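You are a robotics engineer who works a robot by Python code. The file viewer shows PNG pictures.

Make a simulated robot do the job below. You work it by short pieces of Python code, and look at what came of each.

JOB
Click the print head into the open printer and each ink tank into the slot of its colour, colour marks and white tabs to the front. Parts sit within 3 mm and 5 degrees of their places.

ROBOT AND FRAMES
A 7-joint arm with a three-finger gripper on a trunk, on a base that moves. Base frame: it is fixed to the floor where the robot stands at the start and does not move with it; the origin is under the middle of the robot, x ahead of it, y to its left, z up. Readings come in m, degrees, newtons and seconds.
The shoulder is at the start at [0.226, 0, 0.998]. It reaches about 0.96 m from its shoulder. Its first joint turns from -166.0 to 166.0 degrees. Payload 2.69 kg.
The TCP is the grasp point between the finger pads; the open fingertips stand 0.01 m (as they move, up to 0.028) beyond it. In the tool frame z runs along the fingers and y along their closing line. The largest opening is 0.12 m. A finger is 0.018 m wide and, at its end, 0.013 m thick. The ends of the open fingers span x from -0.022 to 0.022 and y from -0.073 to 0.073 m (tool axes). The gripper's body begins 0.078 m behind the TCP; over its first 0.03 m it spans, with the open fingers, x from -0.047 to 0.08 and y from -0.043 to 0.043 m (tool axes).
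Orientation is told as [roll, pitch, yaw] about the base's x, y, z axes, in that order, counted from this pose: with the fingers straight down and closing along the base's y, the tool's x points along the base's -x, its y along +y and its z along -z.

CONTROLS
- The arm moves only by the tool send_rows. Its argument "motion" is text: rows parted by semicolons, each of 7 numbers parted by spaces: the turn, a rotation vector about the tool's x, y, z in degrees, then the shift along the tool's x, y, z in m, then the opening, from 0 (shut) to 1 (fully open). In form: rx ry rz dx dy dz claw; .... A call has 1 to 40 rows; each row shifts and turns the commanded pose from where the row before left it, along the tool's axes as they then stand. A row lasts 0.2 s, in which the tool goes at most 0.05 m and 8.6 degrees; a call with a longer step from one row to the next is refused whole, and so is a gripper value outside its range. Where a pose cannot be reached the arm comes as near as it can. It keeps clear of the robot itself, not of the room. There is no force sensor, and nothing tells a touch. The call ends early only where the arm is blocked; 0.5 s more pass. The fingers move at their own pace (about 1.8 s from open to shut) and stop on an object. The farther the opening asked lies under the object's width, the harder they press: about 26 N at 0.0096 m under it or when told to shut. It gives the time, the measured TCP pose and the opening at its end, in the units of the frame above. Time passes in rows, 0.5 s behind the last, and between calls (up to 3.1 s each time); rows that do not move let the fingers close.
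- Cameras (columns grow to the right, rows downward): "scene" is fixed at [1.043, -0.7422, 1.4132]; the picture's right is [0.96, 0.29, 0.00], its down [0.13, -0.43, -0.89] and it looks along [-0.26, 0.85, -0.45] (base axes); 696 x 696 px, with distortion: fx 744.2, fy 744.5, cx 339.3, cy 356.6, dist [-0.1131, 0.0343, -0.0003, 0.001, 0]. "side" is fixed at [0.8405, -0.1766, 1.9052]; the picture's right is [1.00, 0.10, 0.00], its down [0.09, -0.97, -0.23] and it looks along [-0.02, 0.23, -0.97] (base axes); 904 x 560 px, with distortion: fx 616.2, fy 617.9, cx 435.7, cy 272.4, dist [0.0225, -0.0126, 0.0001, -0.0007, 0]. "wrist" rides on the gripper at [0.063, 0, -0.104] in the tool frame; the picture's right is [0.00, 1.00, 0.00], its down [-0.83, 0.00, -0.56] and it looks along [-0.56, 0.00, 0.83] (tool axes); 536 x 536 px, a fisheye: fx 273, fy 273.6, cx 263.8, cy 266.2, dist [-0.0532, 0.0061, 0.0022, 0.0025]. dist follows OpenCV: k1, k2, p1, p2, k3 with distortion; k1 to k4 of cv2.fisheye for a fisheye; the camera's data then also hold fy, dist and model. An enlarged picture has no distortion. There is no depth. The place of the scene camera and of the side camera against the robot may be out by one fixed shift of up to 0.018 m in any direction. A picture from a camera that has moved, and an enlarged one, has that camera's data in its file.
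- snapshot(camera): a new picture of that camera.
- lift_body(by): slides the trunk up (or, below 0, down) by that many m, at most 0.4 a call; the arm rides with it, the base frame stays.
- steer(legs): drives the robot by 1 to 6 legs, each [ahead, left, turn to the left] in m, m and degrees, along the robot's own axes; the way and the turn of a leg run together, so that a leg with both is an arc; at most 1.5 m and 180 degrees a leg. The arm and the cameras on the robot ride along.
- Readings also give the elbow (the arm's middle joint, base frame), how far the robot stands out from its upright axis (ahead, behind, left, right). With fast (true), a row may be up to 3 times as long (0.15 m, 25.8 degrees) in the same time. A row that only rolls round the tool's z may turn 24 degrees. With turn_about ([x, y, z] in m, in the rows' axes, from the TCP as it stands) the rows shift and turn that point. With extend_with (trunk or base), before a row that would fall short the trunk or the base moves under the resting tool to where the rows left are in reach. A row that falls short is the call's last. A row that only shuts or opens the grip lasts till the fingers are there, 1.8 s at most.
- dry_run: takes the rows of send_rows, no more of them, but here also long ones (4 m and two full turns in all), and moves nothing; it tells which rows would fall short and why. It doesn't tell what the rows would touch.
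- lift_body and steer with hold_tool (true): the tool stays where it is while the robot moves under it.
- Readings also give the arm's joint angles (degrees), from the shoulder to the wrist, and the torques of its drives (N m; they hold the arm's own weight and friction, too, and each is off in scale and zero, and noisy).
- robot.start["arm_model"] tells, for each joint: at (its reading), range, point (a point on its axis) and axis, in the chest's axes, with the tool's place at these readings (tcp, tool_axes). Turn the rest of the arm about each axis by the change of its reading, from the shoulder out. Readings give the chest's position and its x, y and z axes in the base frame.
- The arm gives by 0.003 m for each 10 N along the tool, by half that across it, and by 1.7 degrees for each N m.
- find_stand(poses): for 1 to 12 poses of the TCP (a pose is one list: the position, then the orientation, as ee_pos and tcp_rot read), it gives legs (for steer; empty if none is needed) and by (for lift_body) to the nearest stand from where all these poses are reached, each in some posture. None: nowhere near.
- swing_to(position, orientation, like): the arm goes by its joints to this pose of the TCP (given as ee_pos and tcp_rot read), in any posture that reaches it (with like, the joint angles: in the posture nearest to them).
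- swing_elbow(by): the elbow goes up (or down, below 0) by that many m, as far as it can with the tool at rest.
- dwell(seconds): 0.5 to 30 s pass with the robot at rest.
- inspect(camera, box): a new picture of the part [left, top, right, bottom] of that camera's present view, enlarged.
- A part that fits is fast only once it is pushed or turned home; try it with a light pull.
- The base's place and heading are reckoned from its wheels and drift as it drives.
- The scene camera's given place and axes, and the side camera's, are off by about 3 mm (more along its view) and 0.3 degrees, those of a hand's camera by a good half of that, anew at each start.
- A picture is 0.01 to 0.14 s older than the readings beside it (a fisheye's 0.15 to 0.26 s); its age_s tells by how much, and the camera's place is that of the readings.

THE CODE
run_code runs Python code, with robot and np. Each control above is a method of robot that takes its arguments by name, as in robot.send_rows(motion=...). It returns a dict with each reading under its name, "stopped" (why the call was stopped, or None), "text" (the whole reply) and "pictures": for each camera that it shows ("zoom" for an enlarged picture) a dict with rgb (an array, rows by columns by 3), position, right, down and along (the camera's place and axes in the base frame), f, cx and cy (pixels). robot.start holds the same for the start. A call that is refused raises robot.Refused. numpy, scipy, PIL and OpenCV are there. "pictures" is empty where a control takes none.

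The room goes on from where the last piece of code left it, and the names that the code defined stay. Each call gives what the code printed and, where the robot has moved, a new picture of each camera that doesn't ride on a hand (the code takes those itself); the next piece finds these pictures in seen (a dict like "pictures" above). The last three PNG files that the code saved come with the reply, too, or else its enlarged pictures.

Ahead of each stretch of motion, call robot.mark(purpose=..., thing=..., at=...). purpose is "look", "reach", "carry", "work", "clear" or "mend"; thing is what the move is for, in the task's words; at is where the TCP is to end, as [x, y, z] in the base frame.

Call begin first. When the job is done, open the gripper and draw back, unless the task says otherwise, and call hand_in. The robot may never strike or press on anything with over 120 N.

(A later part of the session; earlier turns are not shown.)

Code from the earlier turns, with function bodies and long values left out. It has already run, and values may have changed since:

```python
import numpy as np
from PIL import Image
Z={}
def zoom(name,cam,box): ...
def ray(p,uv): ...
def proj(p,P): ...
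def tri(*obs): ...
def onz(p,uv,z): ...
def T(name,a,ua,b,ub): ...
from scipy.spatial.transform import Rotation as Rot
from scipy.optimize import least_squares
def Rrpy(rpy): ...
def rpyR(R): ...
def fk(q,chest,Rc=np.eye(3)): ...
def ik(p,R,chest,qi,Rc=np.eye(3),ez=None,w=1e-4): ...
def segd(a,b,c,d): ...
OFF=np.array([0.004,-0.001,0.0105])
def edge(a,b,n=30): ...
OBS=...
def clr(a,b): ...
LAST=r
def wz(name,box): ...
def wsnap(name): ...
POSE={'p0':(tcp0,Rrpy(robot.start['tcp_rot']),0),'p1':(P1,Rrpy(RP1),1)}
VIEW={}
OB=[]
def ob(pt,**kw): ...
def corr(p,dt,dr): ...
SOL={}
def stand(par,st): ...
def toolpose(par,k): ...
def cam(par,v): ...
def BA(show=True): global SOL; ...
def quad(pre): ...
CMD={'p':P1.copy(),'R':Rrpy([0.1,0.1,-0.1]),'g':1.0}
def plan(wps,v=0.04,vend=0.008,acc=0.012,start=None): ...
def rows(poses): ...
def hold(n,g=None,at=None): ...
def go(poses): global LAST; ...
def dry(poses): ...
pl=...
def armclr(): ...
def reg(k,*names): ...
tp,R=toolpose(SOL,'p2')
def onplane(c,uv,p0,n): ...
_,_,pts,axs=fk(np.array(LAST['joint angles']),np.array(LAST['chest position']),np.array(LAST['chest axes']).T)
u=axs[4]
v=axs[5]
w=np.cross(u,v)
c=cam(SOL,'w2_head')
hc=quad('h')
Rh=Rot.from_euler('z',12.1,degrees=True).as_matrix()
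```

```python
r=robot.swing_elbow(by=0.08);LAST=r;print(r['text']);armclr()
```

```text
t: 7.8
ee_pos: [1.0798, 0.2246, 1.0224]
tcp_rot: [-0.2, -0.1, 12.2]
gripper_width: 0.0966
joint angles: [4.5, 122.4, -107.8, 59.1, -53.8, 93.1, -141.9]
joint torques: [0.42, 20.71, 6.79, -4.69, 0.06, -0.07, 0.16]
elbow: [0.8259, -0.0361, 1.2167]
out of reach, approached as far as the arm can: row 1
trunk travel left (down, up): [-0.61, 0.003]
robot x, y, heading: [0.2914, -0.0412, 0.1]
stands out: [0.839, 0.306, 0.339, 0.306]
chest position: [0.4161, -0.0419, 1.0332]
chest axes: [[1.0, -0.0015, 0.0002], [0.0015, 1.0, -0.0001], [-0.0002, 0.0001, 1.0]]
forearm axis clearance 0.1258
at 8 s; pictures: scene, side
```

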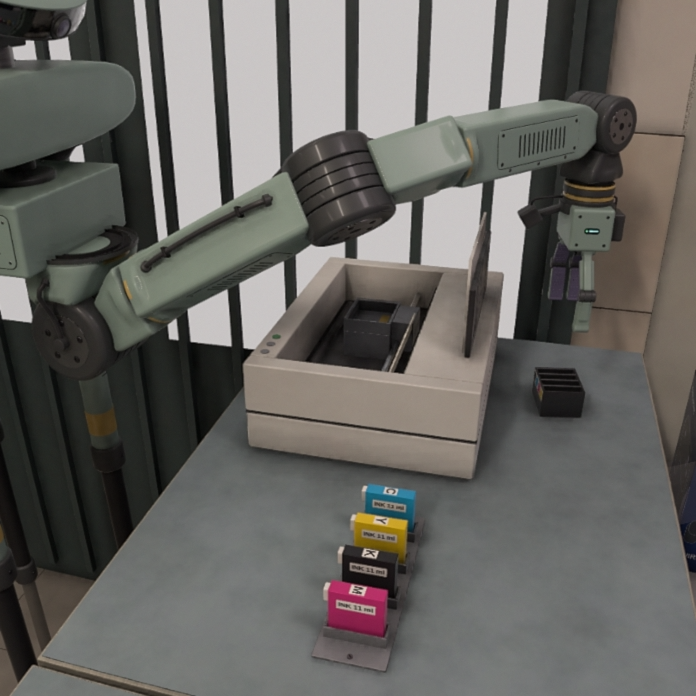

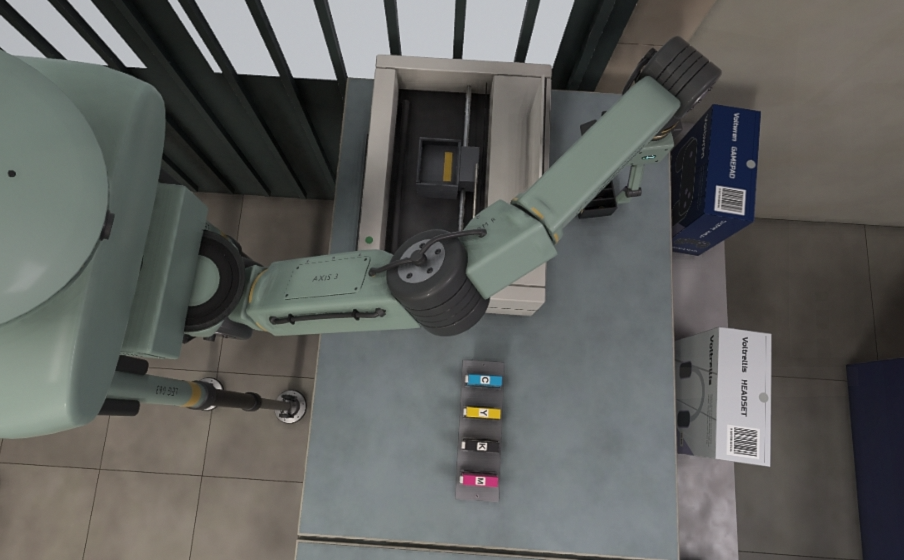

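```python
CMD['p']=np.array([1.0797,0.2245,1.0222]);CMD['R']=Rrpy([-0.15,-0.05,12.25])
go(plan([([1.0762,0.2248,0.95],[0,0,12.2])]));armclr()
wz('w3_head',[195,120,335,260])
zoom('sc3_grip','scene',[490,270,650,430])
reg('p3','w3_head','sc3_grip')
```

```text
rows 5 stopped None t 9.2 pos [1.0737, 0.2257, 0.949] rot [-0.2, -0.1, 12.2] w 0.0959 err mm [-2.5  0.9 -1. ]
 q [8.8, 112.3, -98.7, 67.7, -66.3, 90.8, -135.0] tau [-0.6, 20.92, 8.16, -3.28, 0.0, -0.09, 0.19] elbow [0.8528, -0.0585, 1.166] chest [0.4163, -0.042, 1.0336]
forearm axis clearance 0.0681
w3_head {'position': array([1.0127, 0.2128, 1.0523]), 'right': array([-0.2155,  0.9765, -0.0022]), 'down': array([0.8109, 0.1802, 0.5568]), 'along': array([ 0.5441,  0.1182, -0.8306]), 'f': 893.8, 'cx': 262.9, 'cy': 556.2, 'age_s': 0.198}
sc3_grip (696, 696, 3) {'position': array([ 1.043 , -0.7422,  1.4132]), 'right': array([0.9566, 0.2914, 0.    ]), 'down': array([ 0.1315, -0.4315, -0.8925]), 'along': array([-0.2601,  0.8538, -0.451 ]), 'f': 3129.4, 'cx': -636.4, 'cy': 376.1, 'age_s': 0.087}
at 9 s; pictures: scene, side, w3_head.png, sc3_grip.png
```

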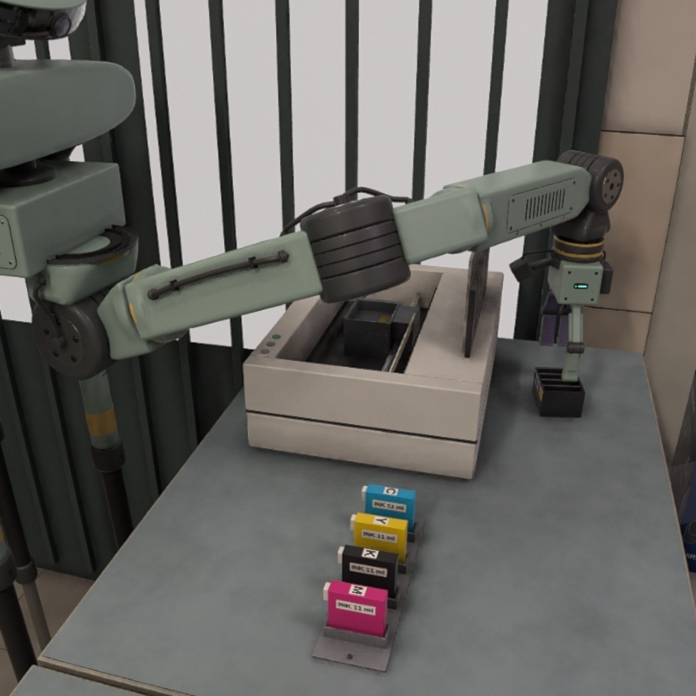

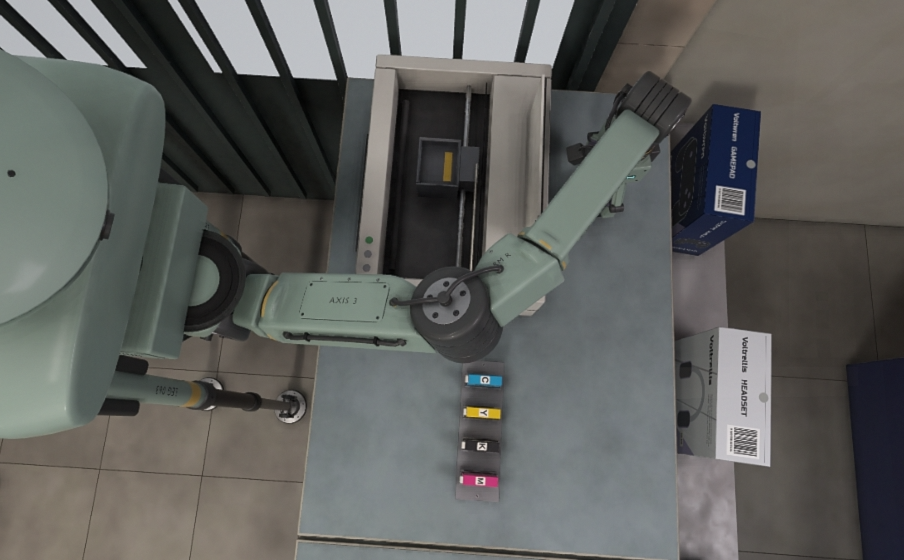

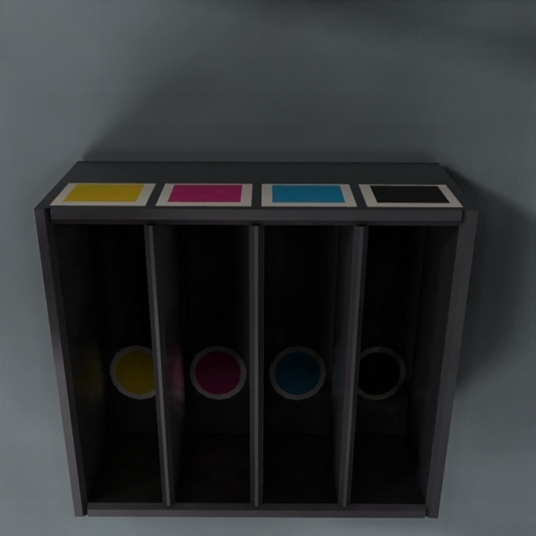

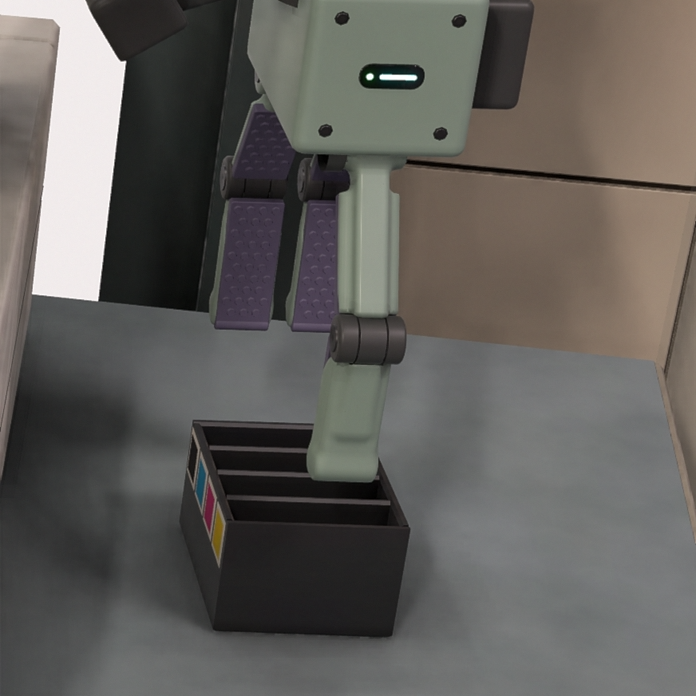

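```python
ob('h_nf',w3_head=(35,208,1.5),sc3_grip=(226,521,1.5));ob('h_ff',w3_head=(478,210,1.5),sc3_grip=(193,421));ob('h_fb',w3_head=(438,518,1.5));ob('h_nb',w3_head=(76,516,1.5),sc3_grip=(409,527))
ob('hb_nf',w3_head=(77,161,2),sc3_grip=(213,629,1.5));ob('hb_ff',w3_head=(439,163,2));ob('hb_nb',sc3_grip=(391,635,1.5))
ob('t_sbl',sc3_grip=(325,130.5));ob('t_sbr',sc3_grip=(440,133));ob('t_led',sc3_grip=(370,76.5));ob('t_str',sc3_grip=(459,21))
BA()
for p in('car','h'):quad(p)
def ik2(p,R,chest,qi,q2):
    def f(q):
        pp,RR,pts,_=fk(q,chest)
        return [*(pp-p),*(0.3*Rot.from_matrix(RR@R.T).as_rotvec()),0.1*np.radians(q[1]-q2)]
    return least_squares(f,qi).x
pn=SOL['paper_n'];pf=SOL['paper_f'];print(pn,pf)
d=pn-(np.array([0.9508,0.0959,1.1208])-OFF);OBS2=OBS+d
def boxclr(q,ch):
    _,_,pts,axs=fk(q,ch);u=axs[4];v=axs[5];w=np.cross(u,v)
    L=(OBS2-pts[5])@np.array([u,v,w]).T
    a=np.maximum(np.abs(L[:,1:])-0.026,0);dd=np.hypot(np.hypot(a[:,0],a[:,1]),np.maximum(-0.36-L[:,0],0)+np.maximum(L[:,0],0))-0.007
    i=dd.argmin();return round(dd[i],4),L[i],round(np.hypot(L[:,1],L[:,2]).min(),4)
ch=np.array(LAST['chest position']);qn=np.array(LAST['joint angles']);print('now',boxclr(qn,ch))
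for lean in(0,-8,-15,8):
  for q2 in(116,112,109,105,100):
    R=Rrpy([0,lean,12.2]);q=ik2(np.array([1.076,0.225,0.911]),R,ch,qn,q2);print(lean,q2,np.round(q),boxclr(q,ch))
```

```text
shift [-0.7669 -0.8311 -9.1299]
scene [-1.2551  2.8578 -1.5014 -2.5567  2.5073 -4.9934]
side [ 1.1818 -2.9604  0.714   1.6546  2.58    2.5529]
wrist [-0.7222  0.7792  2.5585  3.365   0.9801 -2.1377]
odo [ 4.2613 -1.3779  0.1256  0.33  ]
pose_p0 [ 0.0392 -0.0137  0.1256  0.1171 -0.7219  0.1957]
pose_p1 [-0.3912 -0.0415 -0.1159 -0.6694  1.0334  1.0766]
pose_p2 [-0.5899 -0.0056 -0.3356 -2.0278  0.6421 -0.9094]
pose_p3 [ 1.5184  0.063   0.349   1.1559 -0.7626  0.5295]
rms 0.48477017698792624 [('h_nf', 'side_head', array([-0.1,  2.7]))]
car [0.8037 0.2168 0.9777] size 0.0666 0.0799 yaw 1.89 1.82
h [1.0753 0.225  0.9013] size 0.0578 0.0711 yaw 12.24 12.17
[0.9506 0.0955 1.1084] [0.9438 0.3047 1.1092]
now (np.float64(0.0412), array([-0.1781,  0.0333, -0.0736]), np.float64(0.0808))
0 116 [   8.  116. -110.   70.  -58.   82. -137.] (np.float64(0.0302), array([-0.1648,  0.0335, -0.0625]), np.float64(0.0698))
0 112 [   9.  112. -104.   70.  -65.   85. -135.] (np.float64(0.0209), array([-0.1731,  0.0354, -0.0522]), np.float64(0.0631))
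0 109 [  10.  109.  -99.   70.  -69.   88. -134.] (np.float64(0.015), array([-0.1746,  0.0391, -0.0436]), np.float64(0.0586))
0 105 [  10.  105.  -93.   70.  -75.   92. -132.] (np.float64(0.011), array([-0.1763,  0.043 , -0.0319]), np.float64(0.0535))
0 100 [  10.  100.  -86.   70.  -82.   97. -131.] (np.float64(0.013), array([-0.1785,  0.046 , -0.0251]), np.float64(0.0491))
-8 116 [  13.  116. -105.   80.  -68.   76. -130.] (np.float64(0.0219), array([-0.133 ,  0.0357, -0.0532]), np.float64(0.0629))
-8 112 [  14.  112. -100.   80.  -73.   80. -128.] (np.float64(0.014), array([-0.1478,  0.0324, -0.046 ]), np.float64(0.0563))
-8 109 [  14.  109.  -96.   80.  -77.   83. -128.] (np.float64(0.0081), array([-0.1495,  0.0346, -0.0384]), np.float64(0.0517))
-8 105 [  14.  105.  -91.   80.  -81.   87. -127.] (np.float64(0.0038), array([-0.1513,  0.0367, -0.028 ]), np.float64(0.0461))
-8 100 [  14.  100.  -85.   80.  -87.   92. -126.] (np.float64(0.0049), array([-0.1528,  0.0379, -0.0148]), np.float64(0.0407))
-15 116 [  16.  116. -103.   87.  -76.   71. -124.] (np.float64(0.0104), array([-0.1012,  0.0342, -0.0413]), np.float64(0.0533))
-15 112 [  17.  112.  -98.   87.  -80.   75. -123.] (np.float64(0.0047), array([-0.1161,  0.0304, -0.0369]), np.float64(0.0469))
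-15 109 [  17.  109.  -95.   87.  -83.   78. -122.] (np.float64(-0.0006), array([-0.1242,  0.0287, -0.0318]), np.float64(0.0419))
-15 105 [  18.  105.  -90.   87.  -88.   82. -122.] (np.float64(-0.0063), array([-0.1325,  0.0267, -0.0237]), np.float64(0.0357))
-15 100 [  17.  100.  -85.   87.  -93.   87. -122.] (np.float64(-0.0064), array([-0.1341,  0.0266, -0.012 ]), np.float64(0.0292))
8 116 [   1.  116. -119.   59.  -48.   88. -144.] (np.float64(0.0342), array([-0.1889,  0.0311, -0.0669]), np.float64(0.0709))
8 112 [   3.  112. -110.   59.  -56.   91. -142.] (np.float64(0.023), array([-0.2016,  0.0306, -0.0556]), np.float64(0.0635))
8 109 [   4.  109. -104.   59.  -61.   94. -140.] (np.float64(0.0157), array([-0.203 ,  0.0363, -0.0462]), np.float64(0.0588))
8 105 [   5.  105.  -97.   59.  -68.   98. -138.] (np.float64(0.0109), array([-0.2044,  0.0424, -0.0332]), np.float64(0.0538))
8 100 [   5.  100.  -88.   59.  -77.  103. -137.] (np.float64(0.0116), array([-0.2128,  0.0282, -0.0444]), np.float64(0.0504))
at 9 s; pictures: none, as the robot has not moved
```

```python
robot.mark(purpose='reach',thing='print head',at=[1.0753,0.225,0.9086])
pl=plan([(CMD['p']+[0,-0.0007,-0.0407],None,0.084)])
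pl+=hold(1,0.058,pl[-1])
go(pl);print(boxclr(np.array(LAST['joint angles']),np.array(LAST['chest position'])))
wz('w4_head',[165,130,365,330])
zoom('sc4_grip','scene',[485,285,645,445])
reg('p4','w4_head','sc4_grip')
```

```text
rows 5 stopped None t 11.0 pos [1.077, 0.2255, 0.9071] rot [0.0, 0.0, 12.3] w 0.0716 err mm [ 0.8  1.4 -2.2]
 q [9.7, 109.4, -100.2, 70.5, -68.4, 87.3, -133.8] tau [-0.27, 21.26, 8.71, -2.83, 0.17, -0.1, 0.13] elbow [0.8572, -0.0653, 1.1457] chest [0.4163, -0.042, 1.0336]
(np.float64(0.0142), array([-0.1733,  0.0385, -0.0431]), np.float64(0.0578))
w4_head {'position': array([1.0142, 0.2115, 1.0115]), 'right': array([-0.2158,  0.9764,  0.001 ]), 'down': array([0.8114, 0.1788, 0.5564]), 'along': array([ 0.5431,  0.121 , -0.8309]), 'f': 619.5, 'cx': 264.3, 'cy': 372.0, 'age_s': 0.211}
sc4_grip (696, 696, 3) {'position': array([ 1.043 , -0.7422,  1.4132]), 'right': array([0.9566, 0.2914, 0.    ]), 'down': array([ 0.1315, -0.4315, -0.8925]), 'along': array([-0.2601,  0.8538, -0.451 ]), 'f': 3131.0, 'cx': -615.2, 'cy': 311.5, 'age_s': 0.101}
at 11 s; pictures: scene, side, w4_head.png, sc4_grip.png
```

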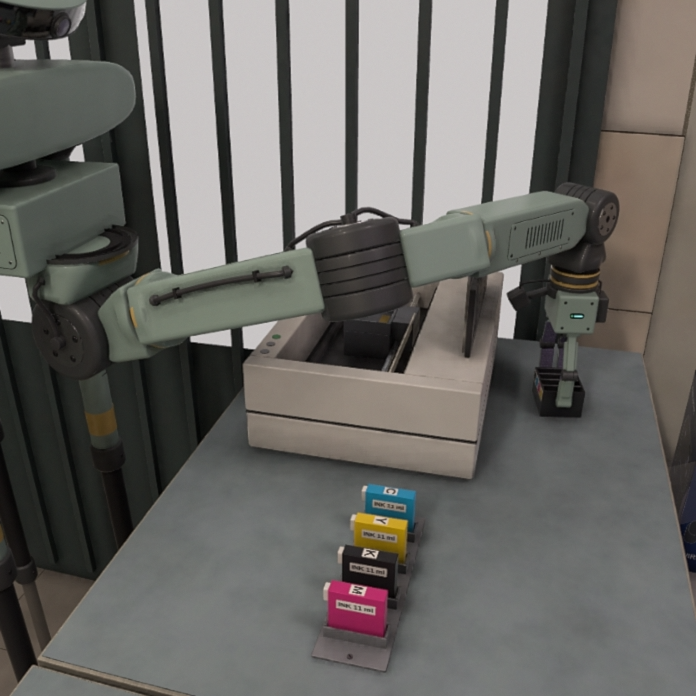

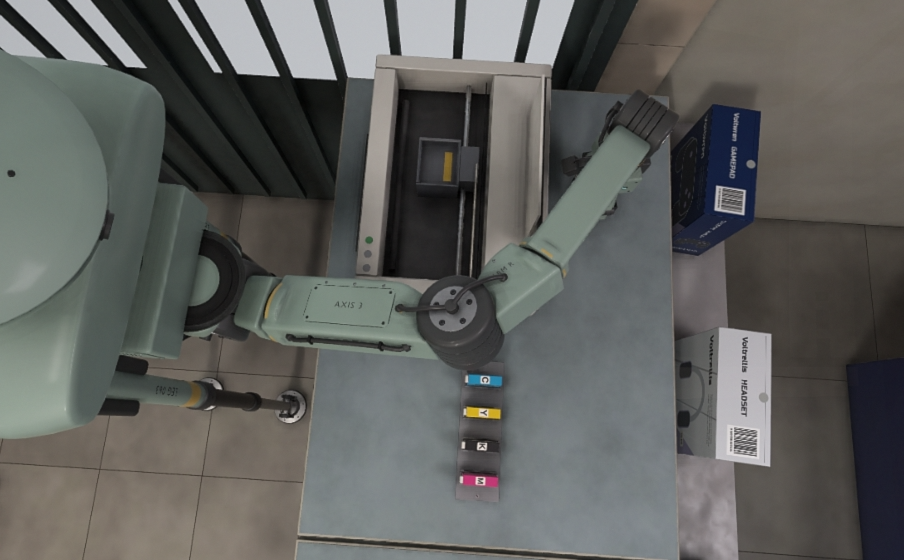

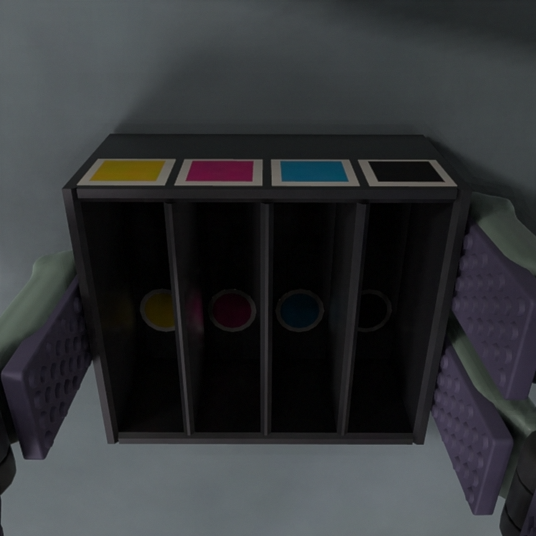

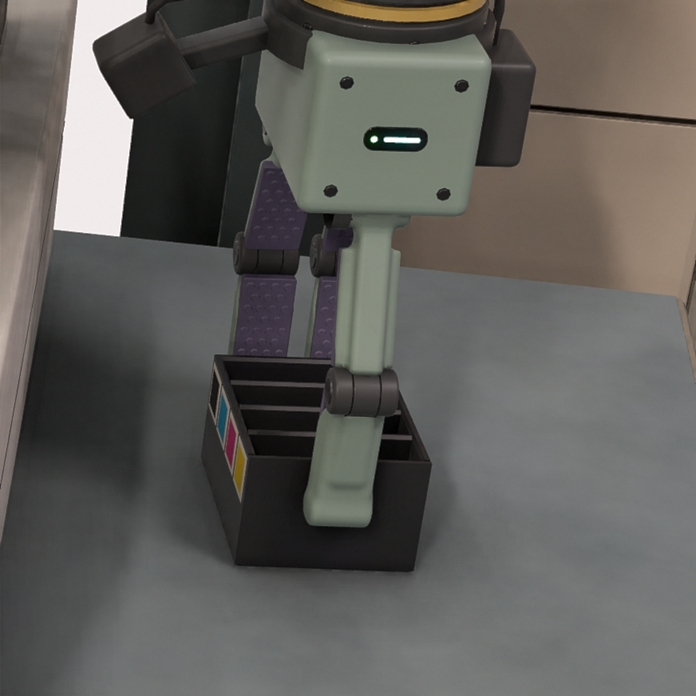

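```python
def slab(x0,x1,y0,y1,z0,z1,st=0.008):
    g=np.stack(np.meshgrid(np.arange(x0,x1+1e-9,st),np.arange(y0,y1+1e-9,st),np.arange(z1,z0-1e-9,-st)),-1).reshape(-1,3);return g
ENV=np.vstack([slab(0.942,0.966,0.082,0.32,0.99,1.11),slab(0.885,0.985,0.0,0.40,0.987,0.988),slab(0.975,0.985,0.0,0.40,0.86,0.988),slab(0.69,0.985,-0.005,0.027,0.987,0.988),slab(0.69,0.985,-0.005,0.0,0.86,0.988),slab(0.685,0.73,0,0.39,0.987,0.988),slab(0.685,0.98,0.36,0.39,0.987,0.988)])
def gclr(poses,boxes):
    out=[]
    for p,R,g in poses:
        L=(ENV-p)@R;out.append(min(np.linalg.norm(np.maximum(np.maximum(np.array(lo)-L,L-np.array(hi)),0),axis=1).min() for lo,hi in boxes))
    return np.round(np.array(out)*1000)
BODY=[([-0.047,-0.045,-0.2],[0.09,0.045,-0.078])]
HB=BODY+[([-0.022,-0.06,-0.078],[0.022,0.06,0.025]),([-0.029,-0.036,0],[0.029,0.036,0.048])]
pl=plan([([1.077,0.222,0.95],[0,0,12.2]),([1.075,0.15,1.025],),([1.055,0.04,1.065],),([0.96,-0.01,1.075],),([0.865,0.035,1.075],),([0.812,0.14,1.068],[0,0,1.85]),([0.8037,0.2168,1.037],[0,0,1.85])],v=0.042)
print(gclr(pl,HB));dry(pl)
```

```text
[13. 14. 14. 13. 12. 17. 27. 42. 26. 31. 25. 33. 39. 39. 50. 54. 53. 51. 49. 49.]
20 every row is in reach
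at 11 s; pictures: scene, side
```

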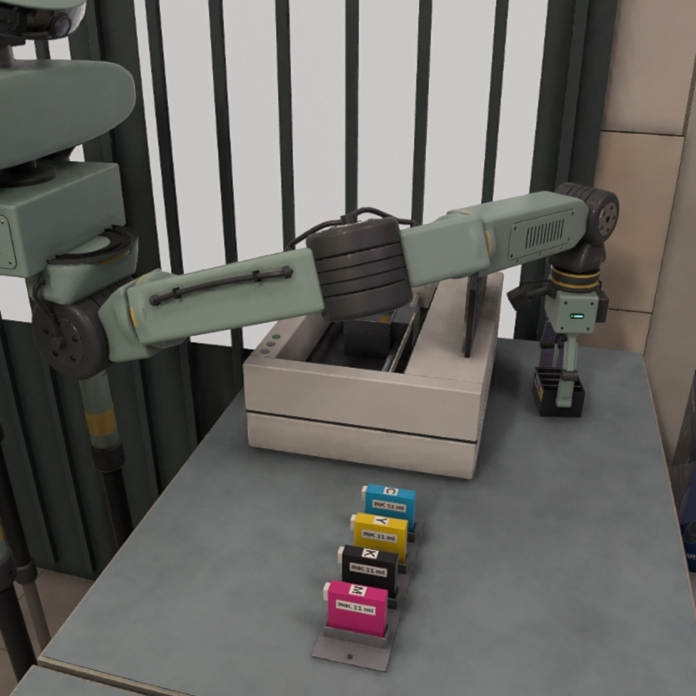

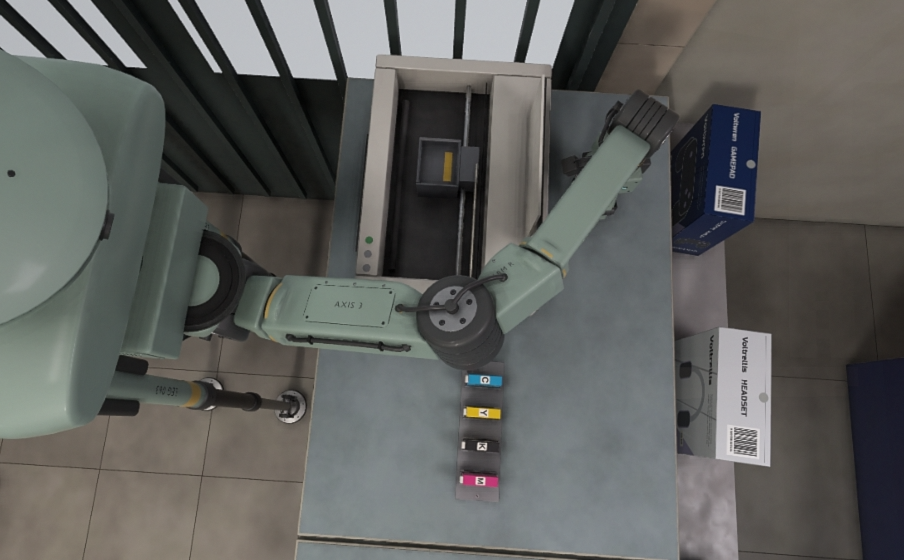

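```python
robot.mark(purpose='carry',thing='print head',at=[0.8037,0.2168,0.985+0.022])
pl=plan([([1.079,0.222,0.95],[0,0,12.2]),([1.083,0.15,1.025],),([1.06,0.035,1.063],),([0.96,-0.015,1.07],),([0.862,0.033,1.07],),([0.812,0.14,1.065],[0,0,1.85]),([0.8037,0.2168,1.037],[0,0,1.85])],v=0.042)
print(gclr(pl,HB))
go(pl)
wz('w5_head',[165,110,365,310])
zoom('sc5_grip','scene',[290,215,450,375])
zoom('side5','side',[380,100,520,240])
reg('p5','w5_head','sc5_grip','side5')
```

```text
[12. 16. 17. 19. 20. 20. 25. 35. 34. 33. 34. 26. 34. 34. 37. 49. 53. 52. 50. 49. 49.]
rows 21 stopped None t 15.6 pos [0.8033, 0.2189, 1.035] rot [0.0, -0.3, 1.9] w 0.0716 err mm [-0.4  2.1 -2. ]
 q [21.7, 112.9, -66.2, 113.6, -59.3, 100.7, -82.2] tau [-0.78, 12.81, 8.63, -3.87, -0.09, -0.1, 0.17] elbow [0.8295, -0.1358, 1.1901] chest [0.4163, -0.042, 1.0329]
w5_head {'position': array([0.7393, 0.2155, 1.1389]), 'right': array([-0.0358,  0.9993,  0.0003]), 'down': array([0.8291, 0.0295, 0.5584]), 'along': array([ 0.558 ,  0.0203, -0.8296]), 'f': 595.6, 'cx': 264.1, 'cy': 426.1, 'age_s': 0.203}
sc5_grip (696, 696, 3) {'position': array([ 1.043 , -0.7422,  1.4132]), 'right': array([0.9566, 0.2914, 0.    ]), 'down': array([ 0.1315, -0.4315, -0.8925]), 'along': array([-0.2601,  0.8538, -0.451 ]), 'f': 3220.4, 'cx': 214.2, 'cy': 616.1, 'age_s': 0.093}
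side5 (564, 904, 3) {'position': array([ 0.8405, -0.1766,  1.9052]), 'right': array([0.9953, 0.0972, 0.    ]), 'down': array([ 0.0946, -0.969 , -0.228 ]), 'along': array([-0.0222,  0.2269, -0.9737]), 'f': 2494.8, 'cx': 394.0, 'cy': 695.1, 'age_s': 0.081}
at 16 s; pictures: scene, side, w5_head.png, sc5_grip.png, side5.png
```

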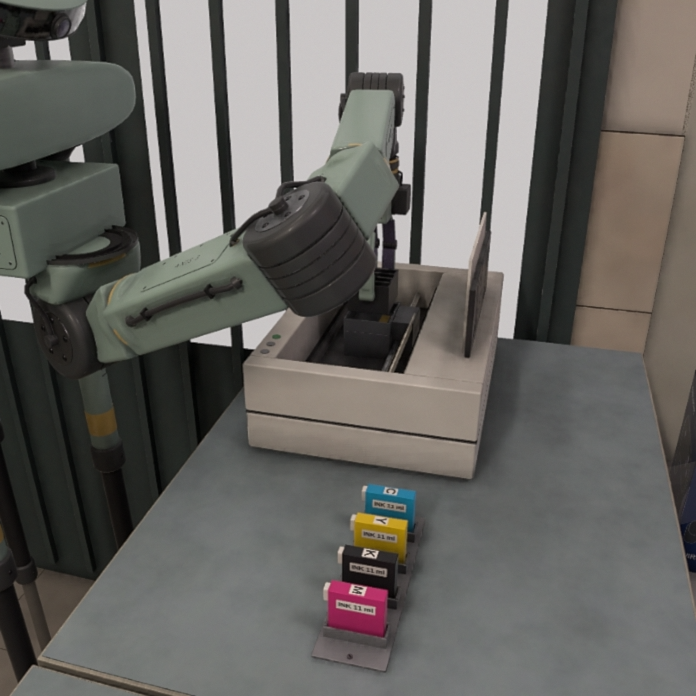

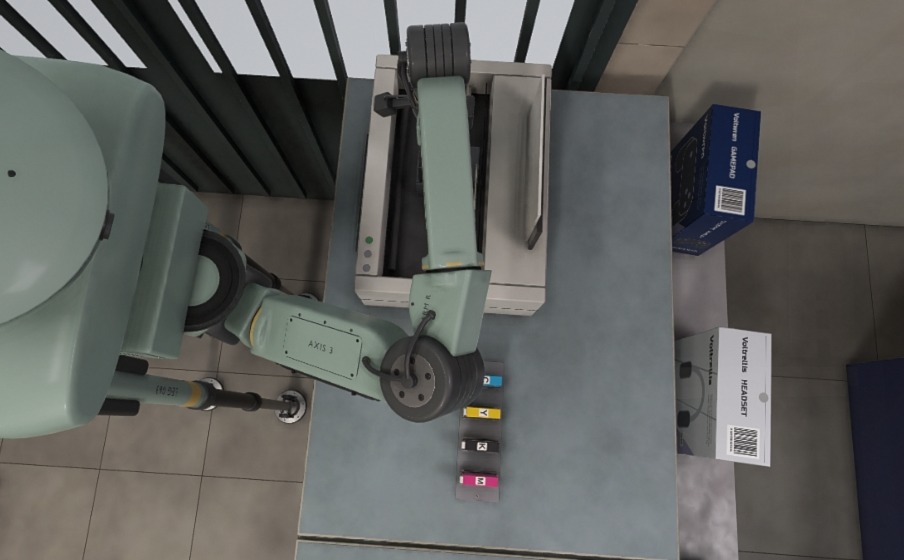

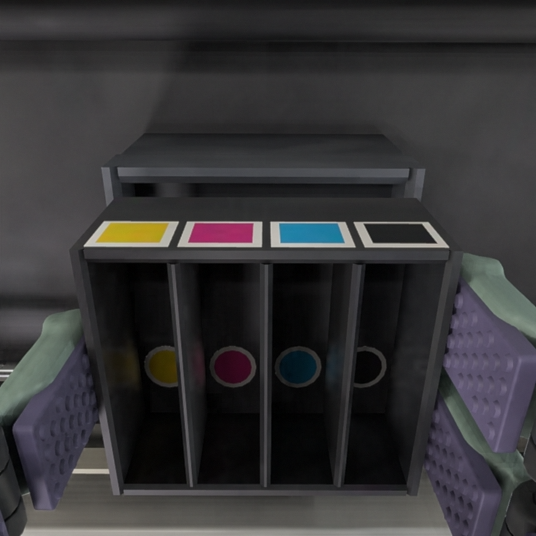

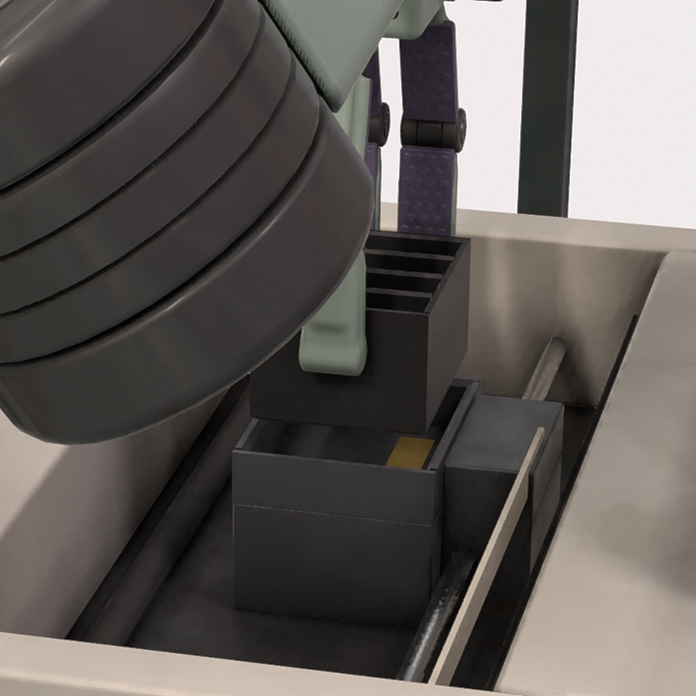

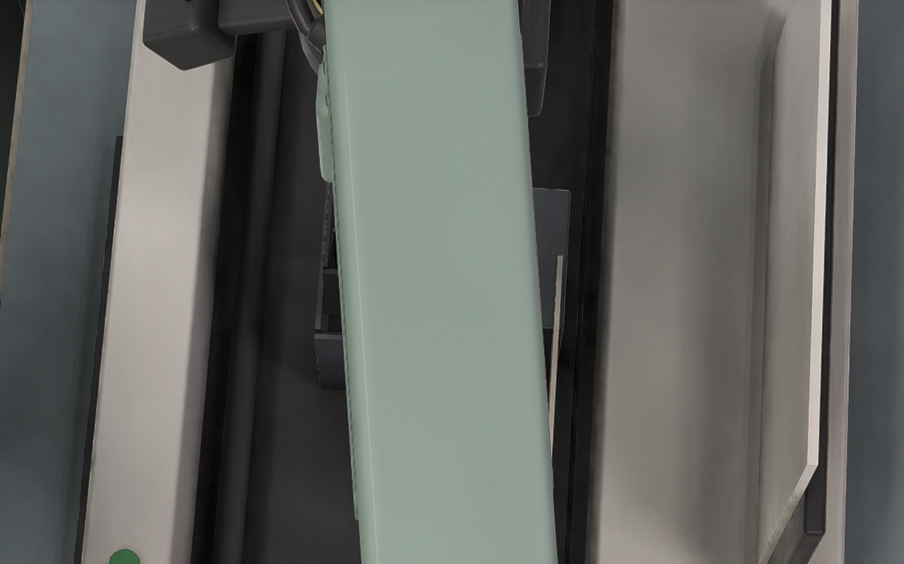

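```python
zoom('sc5b','scene',[315,245,431,361])
wz('w5b',[185,145,345,305])
reg('p5','sc5b','w5b')
def boost(name,gain=2.2,scale=1.5):
    a=Z[name]['rgb'].astype(float)/255;a=np.clip((a*gain),0,1)**0.9
    im=Image.fromarray((a*255).astype(np.uint8));im=im.resize((int(im.width*scale),int(im.height*scale)),Image.BICUBIC);im.save(name+'.png')
boost('sc5b',2.2,2);boost('w5b',2.2,2)
```

```text
sc5b (696, 696, 3) {'position': array([ 1.043 , -0.7422,  1.4132]), 'right': array([0.9566, 0.2914, 0.    ]), 'down': array([ 0.1315, -0.4315, -0.8925]), 'along': array([-0.2601,  0.8538, -0.451 ]), 'f': 4448.7, 'cx': 145.8, 'cy': 669.5, 'age_s': 0.093}
w5b {'position': array([0.7393, 0.2155, 1.1389]), 'right': array([-0.0358,  0.9993,  0.0003]), 'down': array([0.8291, 0.0295, 0.5584]), 'along': array([ 0.558 ,  0.0203, -0.8296]), 'f': 811.8, 'cx': 263.4, 'cy': 410.5, 'age_s': 0.203}
at 16 s; pictures: sc5b.png, w5b.png
```

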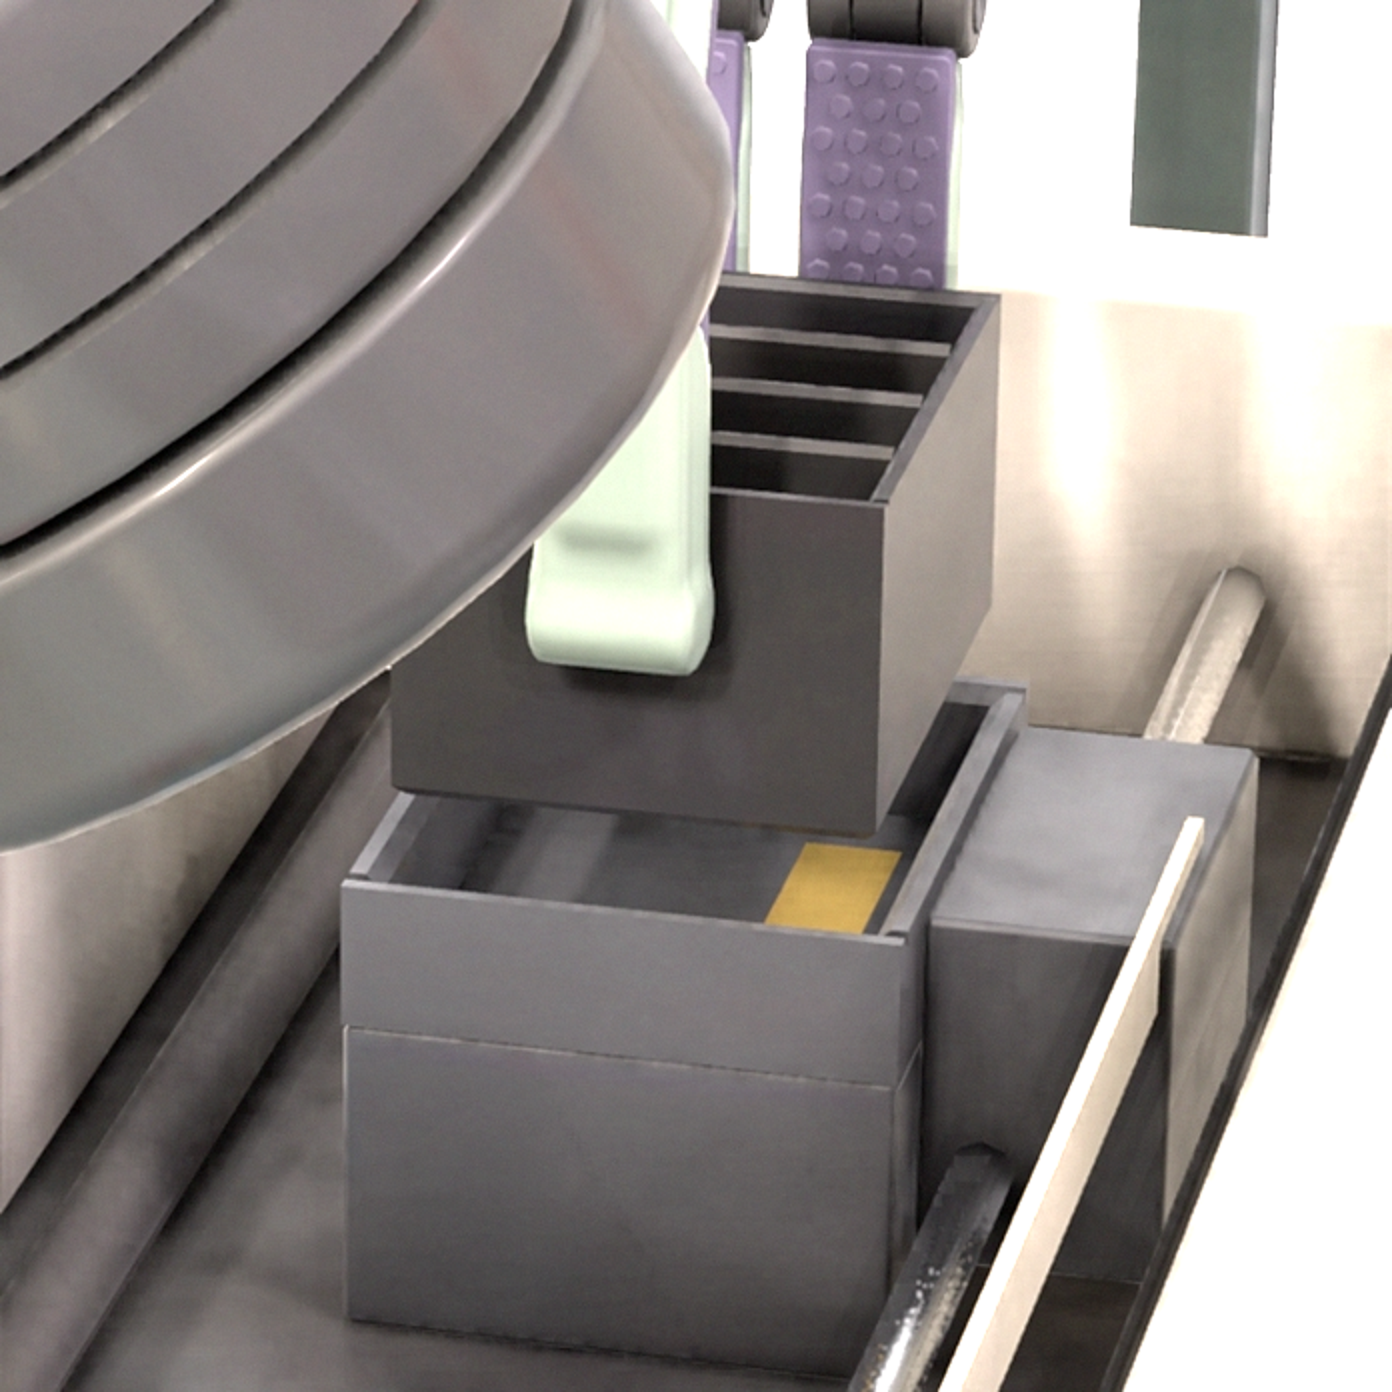

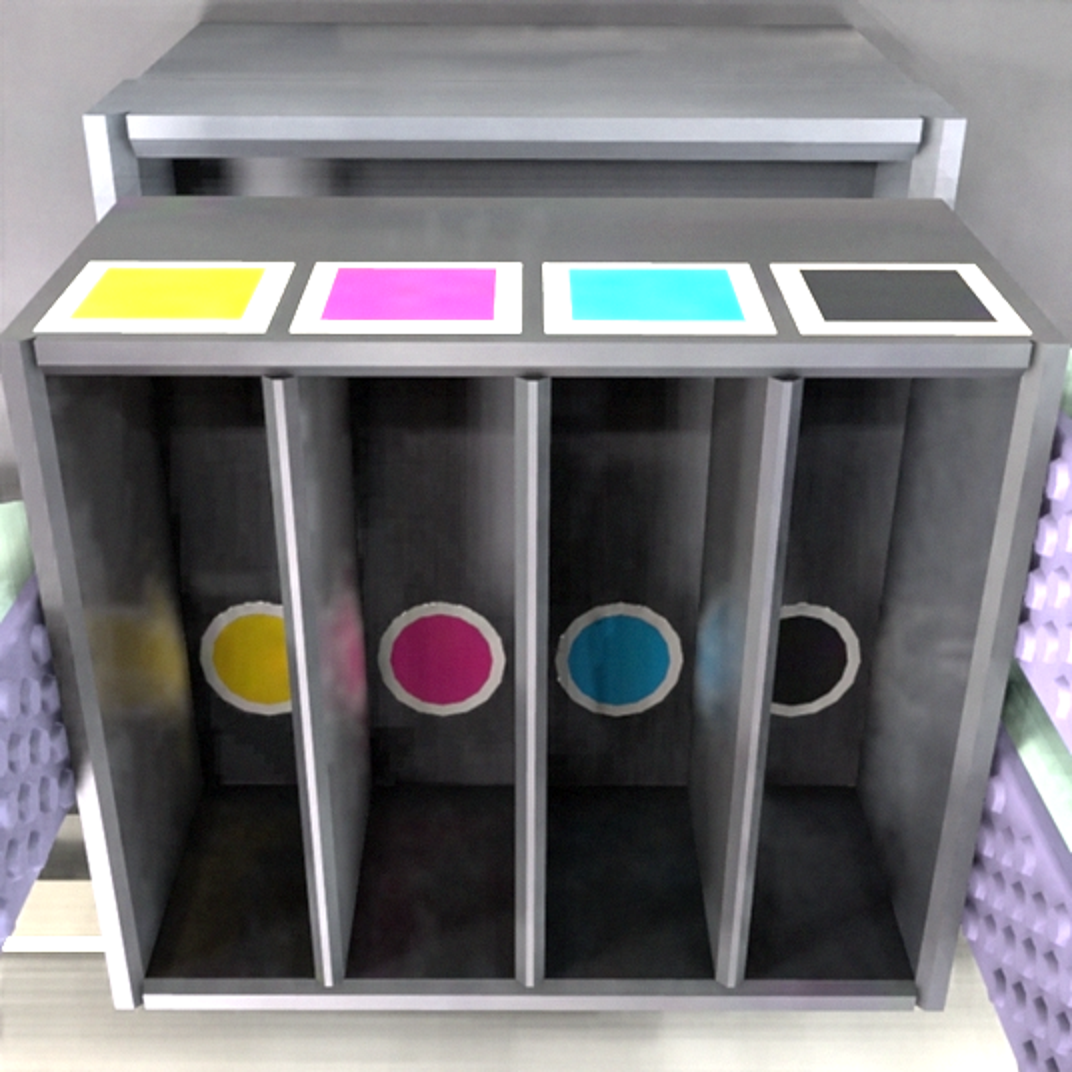

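```python
def h2(u,v,s=1.0): return ((u-0.5)/2,(v-0.5)/2,s)
ob('car_nf',w5b=h2(84,114),sc5b=h2(342,884));ob('car_ff',w5b=h2(966,119));ob('car_nb',sc5b=h2(901,944));ob('car_fb',sc5b=h2(1027,683))
ob('gold_ff',sc5b=h2(805,842));ob('gold_fb',sc5b=h2(901,850))
ob('h5_nf',w5b=h2(2,337),w5_head=(70,250),side5=(322,269,3));ob('h5_nb',w5b=h2(114,1008),sc5b=h2(884,508));ob('h5_fb',w5b=h2(944,1011),sc5b=h2(1000,294))
ob('h5b_nf',w5b=h2(118,197),sc5b=h2(392,787))
OB[:]=[o for o in OB if o[0]!='h5_nf']
BA()
cc=quad('car')
for n in('h5_nb','h5_fb','h5b_nf'):print(n,SOL[n])
def fitbox(obs,p0,yaw0,dims,free_dims=False,tiltsig=2.0):
    """obs: (view,uv,(sx,sy,top?)) ; origin = centre of top face"""
    cs={v:cam(SOL,v) for v,_,_ in obs}
    def f(x):
        R=Rot.from_euler('xyz',x[3:6],degrees=True).as_matrix();d=x[6:9];e=[]
        for v,uv,k in obs:
            X=x[:3]+R@(np.array([k[0]*d[0]/2,k[1]*d[1]/2,-k[2]*d[2]]));e+=list(proj(cs[v],X)[0]-np.array(uv[:2]))
        return e+list((d-dims)/(0.0005 if free_dims else 0.00002))+list(x[3:5]/tiltsig)
    s=least_squares(f,np.r_[p0,0,0,yaw0,dims],x_scale=[.001]*3+[.5]*3+[.001]*3)
    print('top centre',s.x[:3],'rpy',s.x[3:6],'dims',s.x[6:],'res',np.round(s.fun[:2*len(obs)],1));return s.x
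HD=np.array([0.0578,0.0711,0.0413])
x=fitbox([('w5b',h2(2,337),(-1,-1,0)),('w5b',h2(1070,344),(-1,1,0)),('w5b',h2(114,1008),(1,-1,0)),('w5b',h2(944,1011),(1,1,0)),('w5b',h2(118,197),(-1,-1,1)),('w5b',h2(942,199),(-1,1,1)),
 ('sc5b',h2(884,508),(1,-1,0)),('sc5b',h2(1000,294),(1,1,0)),('sc5b',h2(392,787),(-1,-1,1)),('sc5b',h2(876,833),(1,-1,1)),('sc5b',h2(991,606),(1,1,1))],[0.803,0.217,1.03],1.9,HD,True)
R=Rot.from_euler('xyz',x[3:6],degrees=True).as_matrix();bot=x[:3]-R[:,2]*x[8];print('bottom centre - rim centre mm',(bot-cc)*1000,'floor',quad('gold')[2]);print(toolpose(SOL,'p5')[0],CMD['p'])
```

```text
shift [-1.7706 -1.2286 -8.7077]
scene [-1.9147  2.6475 -1.6914 -2.5085  2.3274 -6.7366]
side [ 1.7334 -2.7936  0.9201  2.0448  2.8835  0.7884]
wrist [-0.8148  0.1931  2.4317  1.7559  1.2984 -1.5753]
odo [ 3.6633 -0.0101  0.1101 -0.2451]
pose_p0 [ 0.0344 -0.0001  0.1101 -0.1286 -0.9138  0.0498]
pose_p1 [-0.714   0.2734 -0.0128  0.1587  1.4081  0.7355]
pose_p2 [-0.5558  0.1319 -0.323  -1.6117  0.6928 -1.0896]
pose_p3 [ 1.5286  0.3259  0.2905  1.6355 -0.4734  0.4776]
pose_p4 [0. 0. 0. 0. 0. 0.]
pose_p5 [ 0.2042 -0.9835 -0.0483 -0.7271 -0.1978  0.4548]
rms 0.4794602059973612 [('h_nf', 'side_head', array([0., 3.]))]
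car [0.8036 0.2175 0.9776] size 0.0667 0.08 yaw 1.62 1.74
h5_nb [0.8336 0.1834 1.0292]
h5_fb [0.8312 0.2549 1.0294]
h5b_nf [0.7761 0.1813 0.9886]
top centre [0.8035 0.2184 1.029 ] rpy [-0.153  -0.4062  1.7544] dims [0.0578 0.0714 0.0404] res [-2.5  0.5  0.4 -0.6  0.6 -0.2 -0.2 -0.3  2.5 -0.3 -0.2  0.7 -0.4 -1.   0.3  0.9 -0.1 -0.3  0.  -0.2  0.4  0.8]
gold [0.8186 0.2176 0.9599] size 0.012 0.0495 yaw 2.96 1.85
bottom centre - rim centre mm [ 0.1695  0.795  11.0533] floor 0.9598564703113484
[0.8035 0.2179 1.035 ] [0.8037 0.2168 1.037 ]
at 16 s; pictures: none, as the robot has not moved
```

```python
robot.mark(purpose='work',thing='print head',at=[0.8035,0.217,1.006])
TAU_FREE=np.array(LAST['joint torques']);P5=CMD['p'].copy()
def line(dlist,dxy=(0,0),g=None,rpy=None):
    p=CMD['p'].copy();out=[];R=CMD['R'] if rpy is None else Rrpy(rpy)
    for i,d in enumerate(dlist):
        p=p+[0,0,d*1e-3]
        if i==0:p=p+[dxy[0]*1e-3,dxy[1]*1e-3,0]
        out.append((p.copy(),R.copy(),CMD['g'] if g is None else g/0.12))
    return out
def force(tau0):
    q=np.array(LAST['joint angles']);p,R,pts,axs=fk(q,np.array(LAST['chest position']))
    J=np.array([np.cross(axs[i],p-pts[i]) for i in range(7)]);d=np.array(LAST['joint torques'])-tau0
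    F=np.linalg.lstsq(J,d,rcond=None)[0];print('force by tool N',np.round(F,1));return F
go(line([-4,-6,-6,-6,-4,-3,-2,-2],(-0.2,-0.8)));force(TAU_FREE)
zoom('sc6','scene',[315,255,431,371]);wz('w6',[175,145,355,325]);reg('p6','sc6','w6');boost('sc6',2.2,2);boost('w6',2.2,2)
```

```text
rows 8 stopped None t 17.4 pos [0.8028, 0.2157, 1.0095] rot [0.0, -0.5, 1.8] w 0.0716 err mm [-0.7 -0.3  5.5]
 q [22.1, 111.1, -68.6, 116.6, -61.9, 98.4, -81.3] tau [-2.33, 9.09, 3.42, 0.07, 1.29, -0.75, 0.23] elbow [0.8344, -0.1382, 1.1721] chest [0.4164, -0.0429, 1.0331]
force by tool N [ -4.8   1.6 -18.4]
sc6 (696, 696, 3) {'position': array([ 1.043 , -0.7422,  1.4132]), 'right': array([0.9566, 0.2914, 0.    ]), 'down': array([ 0.1315, -0.4315, -0.8925]), 'along': array([-0.2601,  0.8538, -0.451 ]), 'f': 4448.7, 'cx': 145.8, 'cy': 609.2, 'age_s': 0.09}
w6 {'position': array([0.7384, 0.2151, 1.1115]), 'right': array([-0.0376,  0.9992, -0.0006]), 'down': array([0.8254, 0.0314, 0.5638]), 'along': array([ 0.5634,  0.0207, -0.8259]), 'f': 714.1, 'cx': 263.9, 'cy': 366.4, 'age_s': 0.2}
at 17 s; pictures: scene, side, sc6.png, w6.png
```

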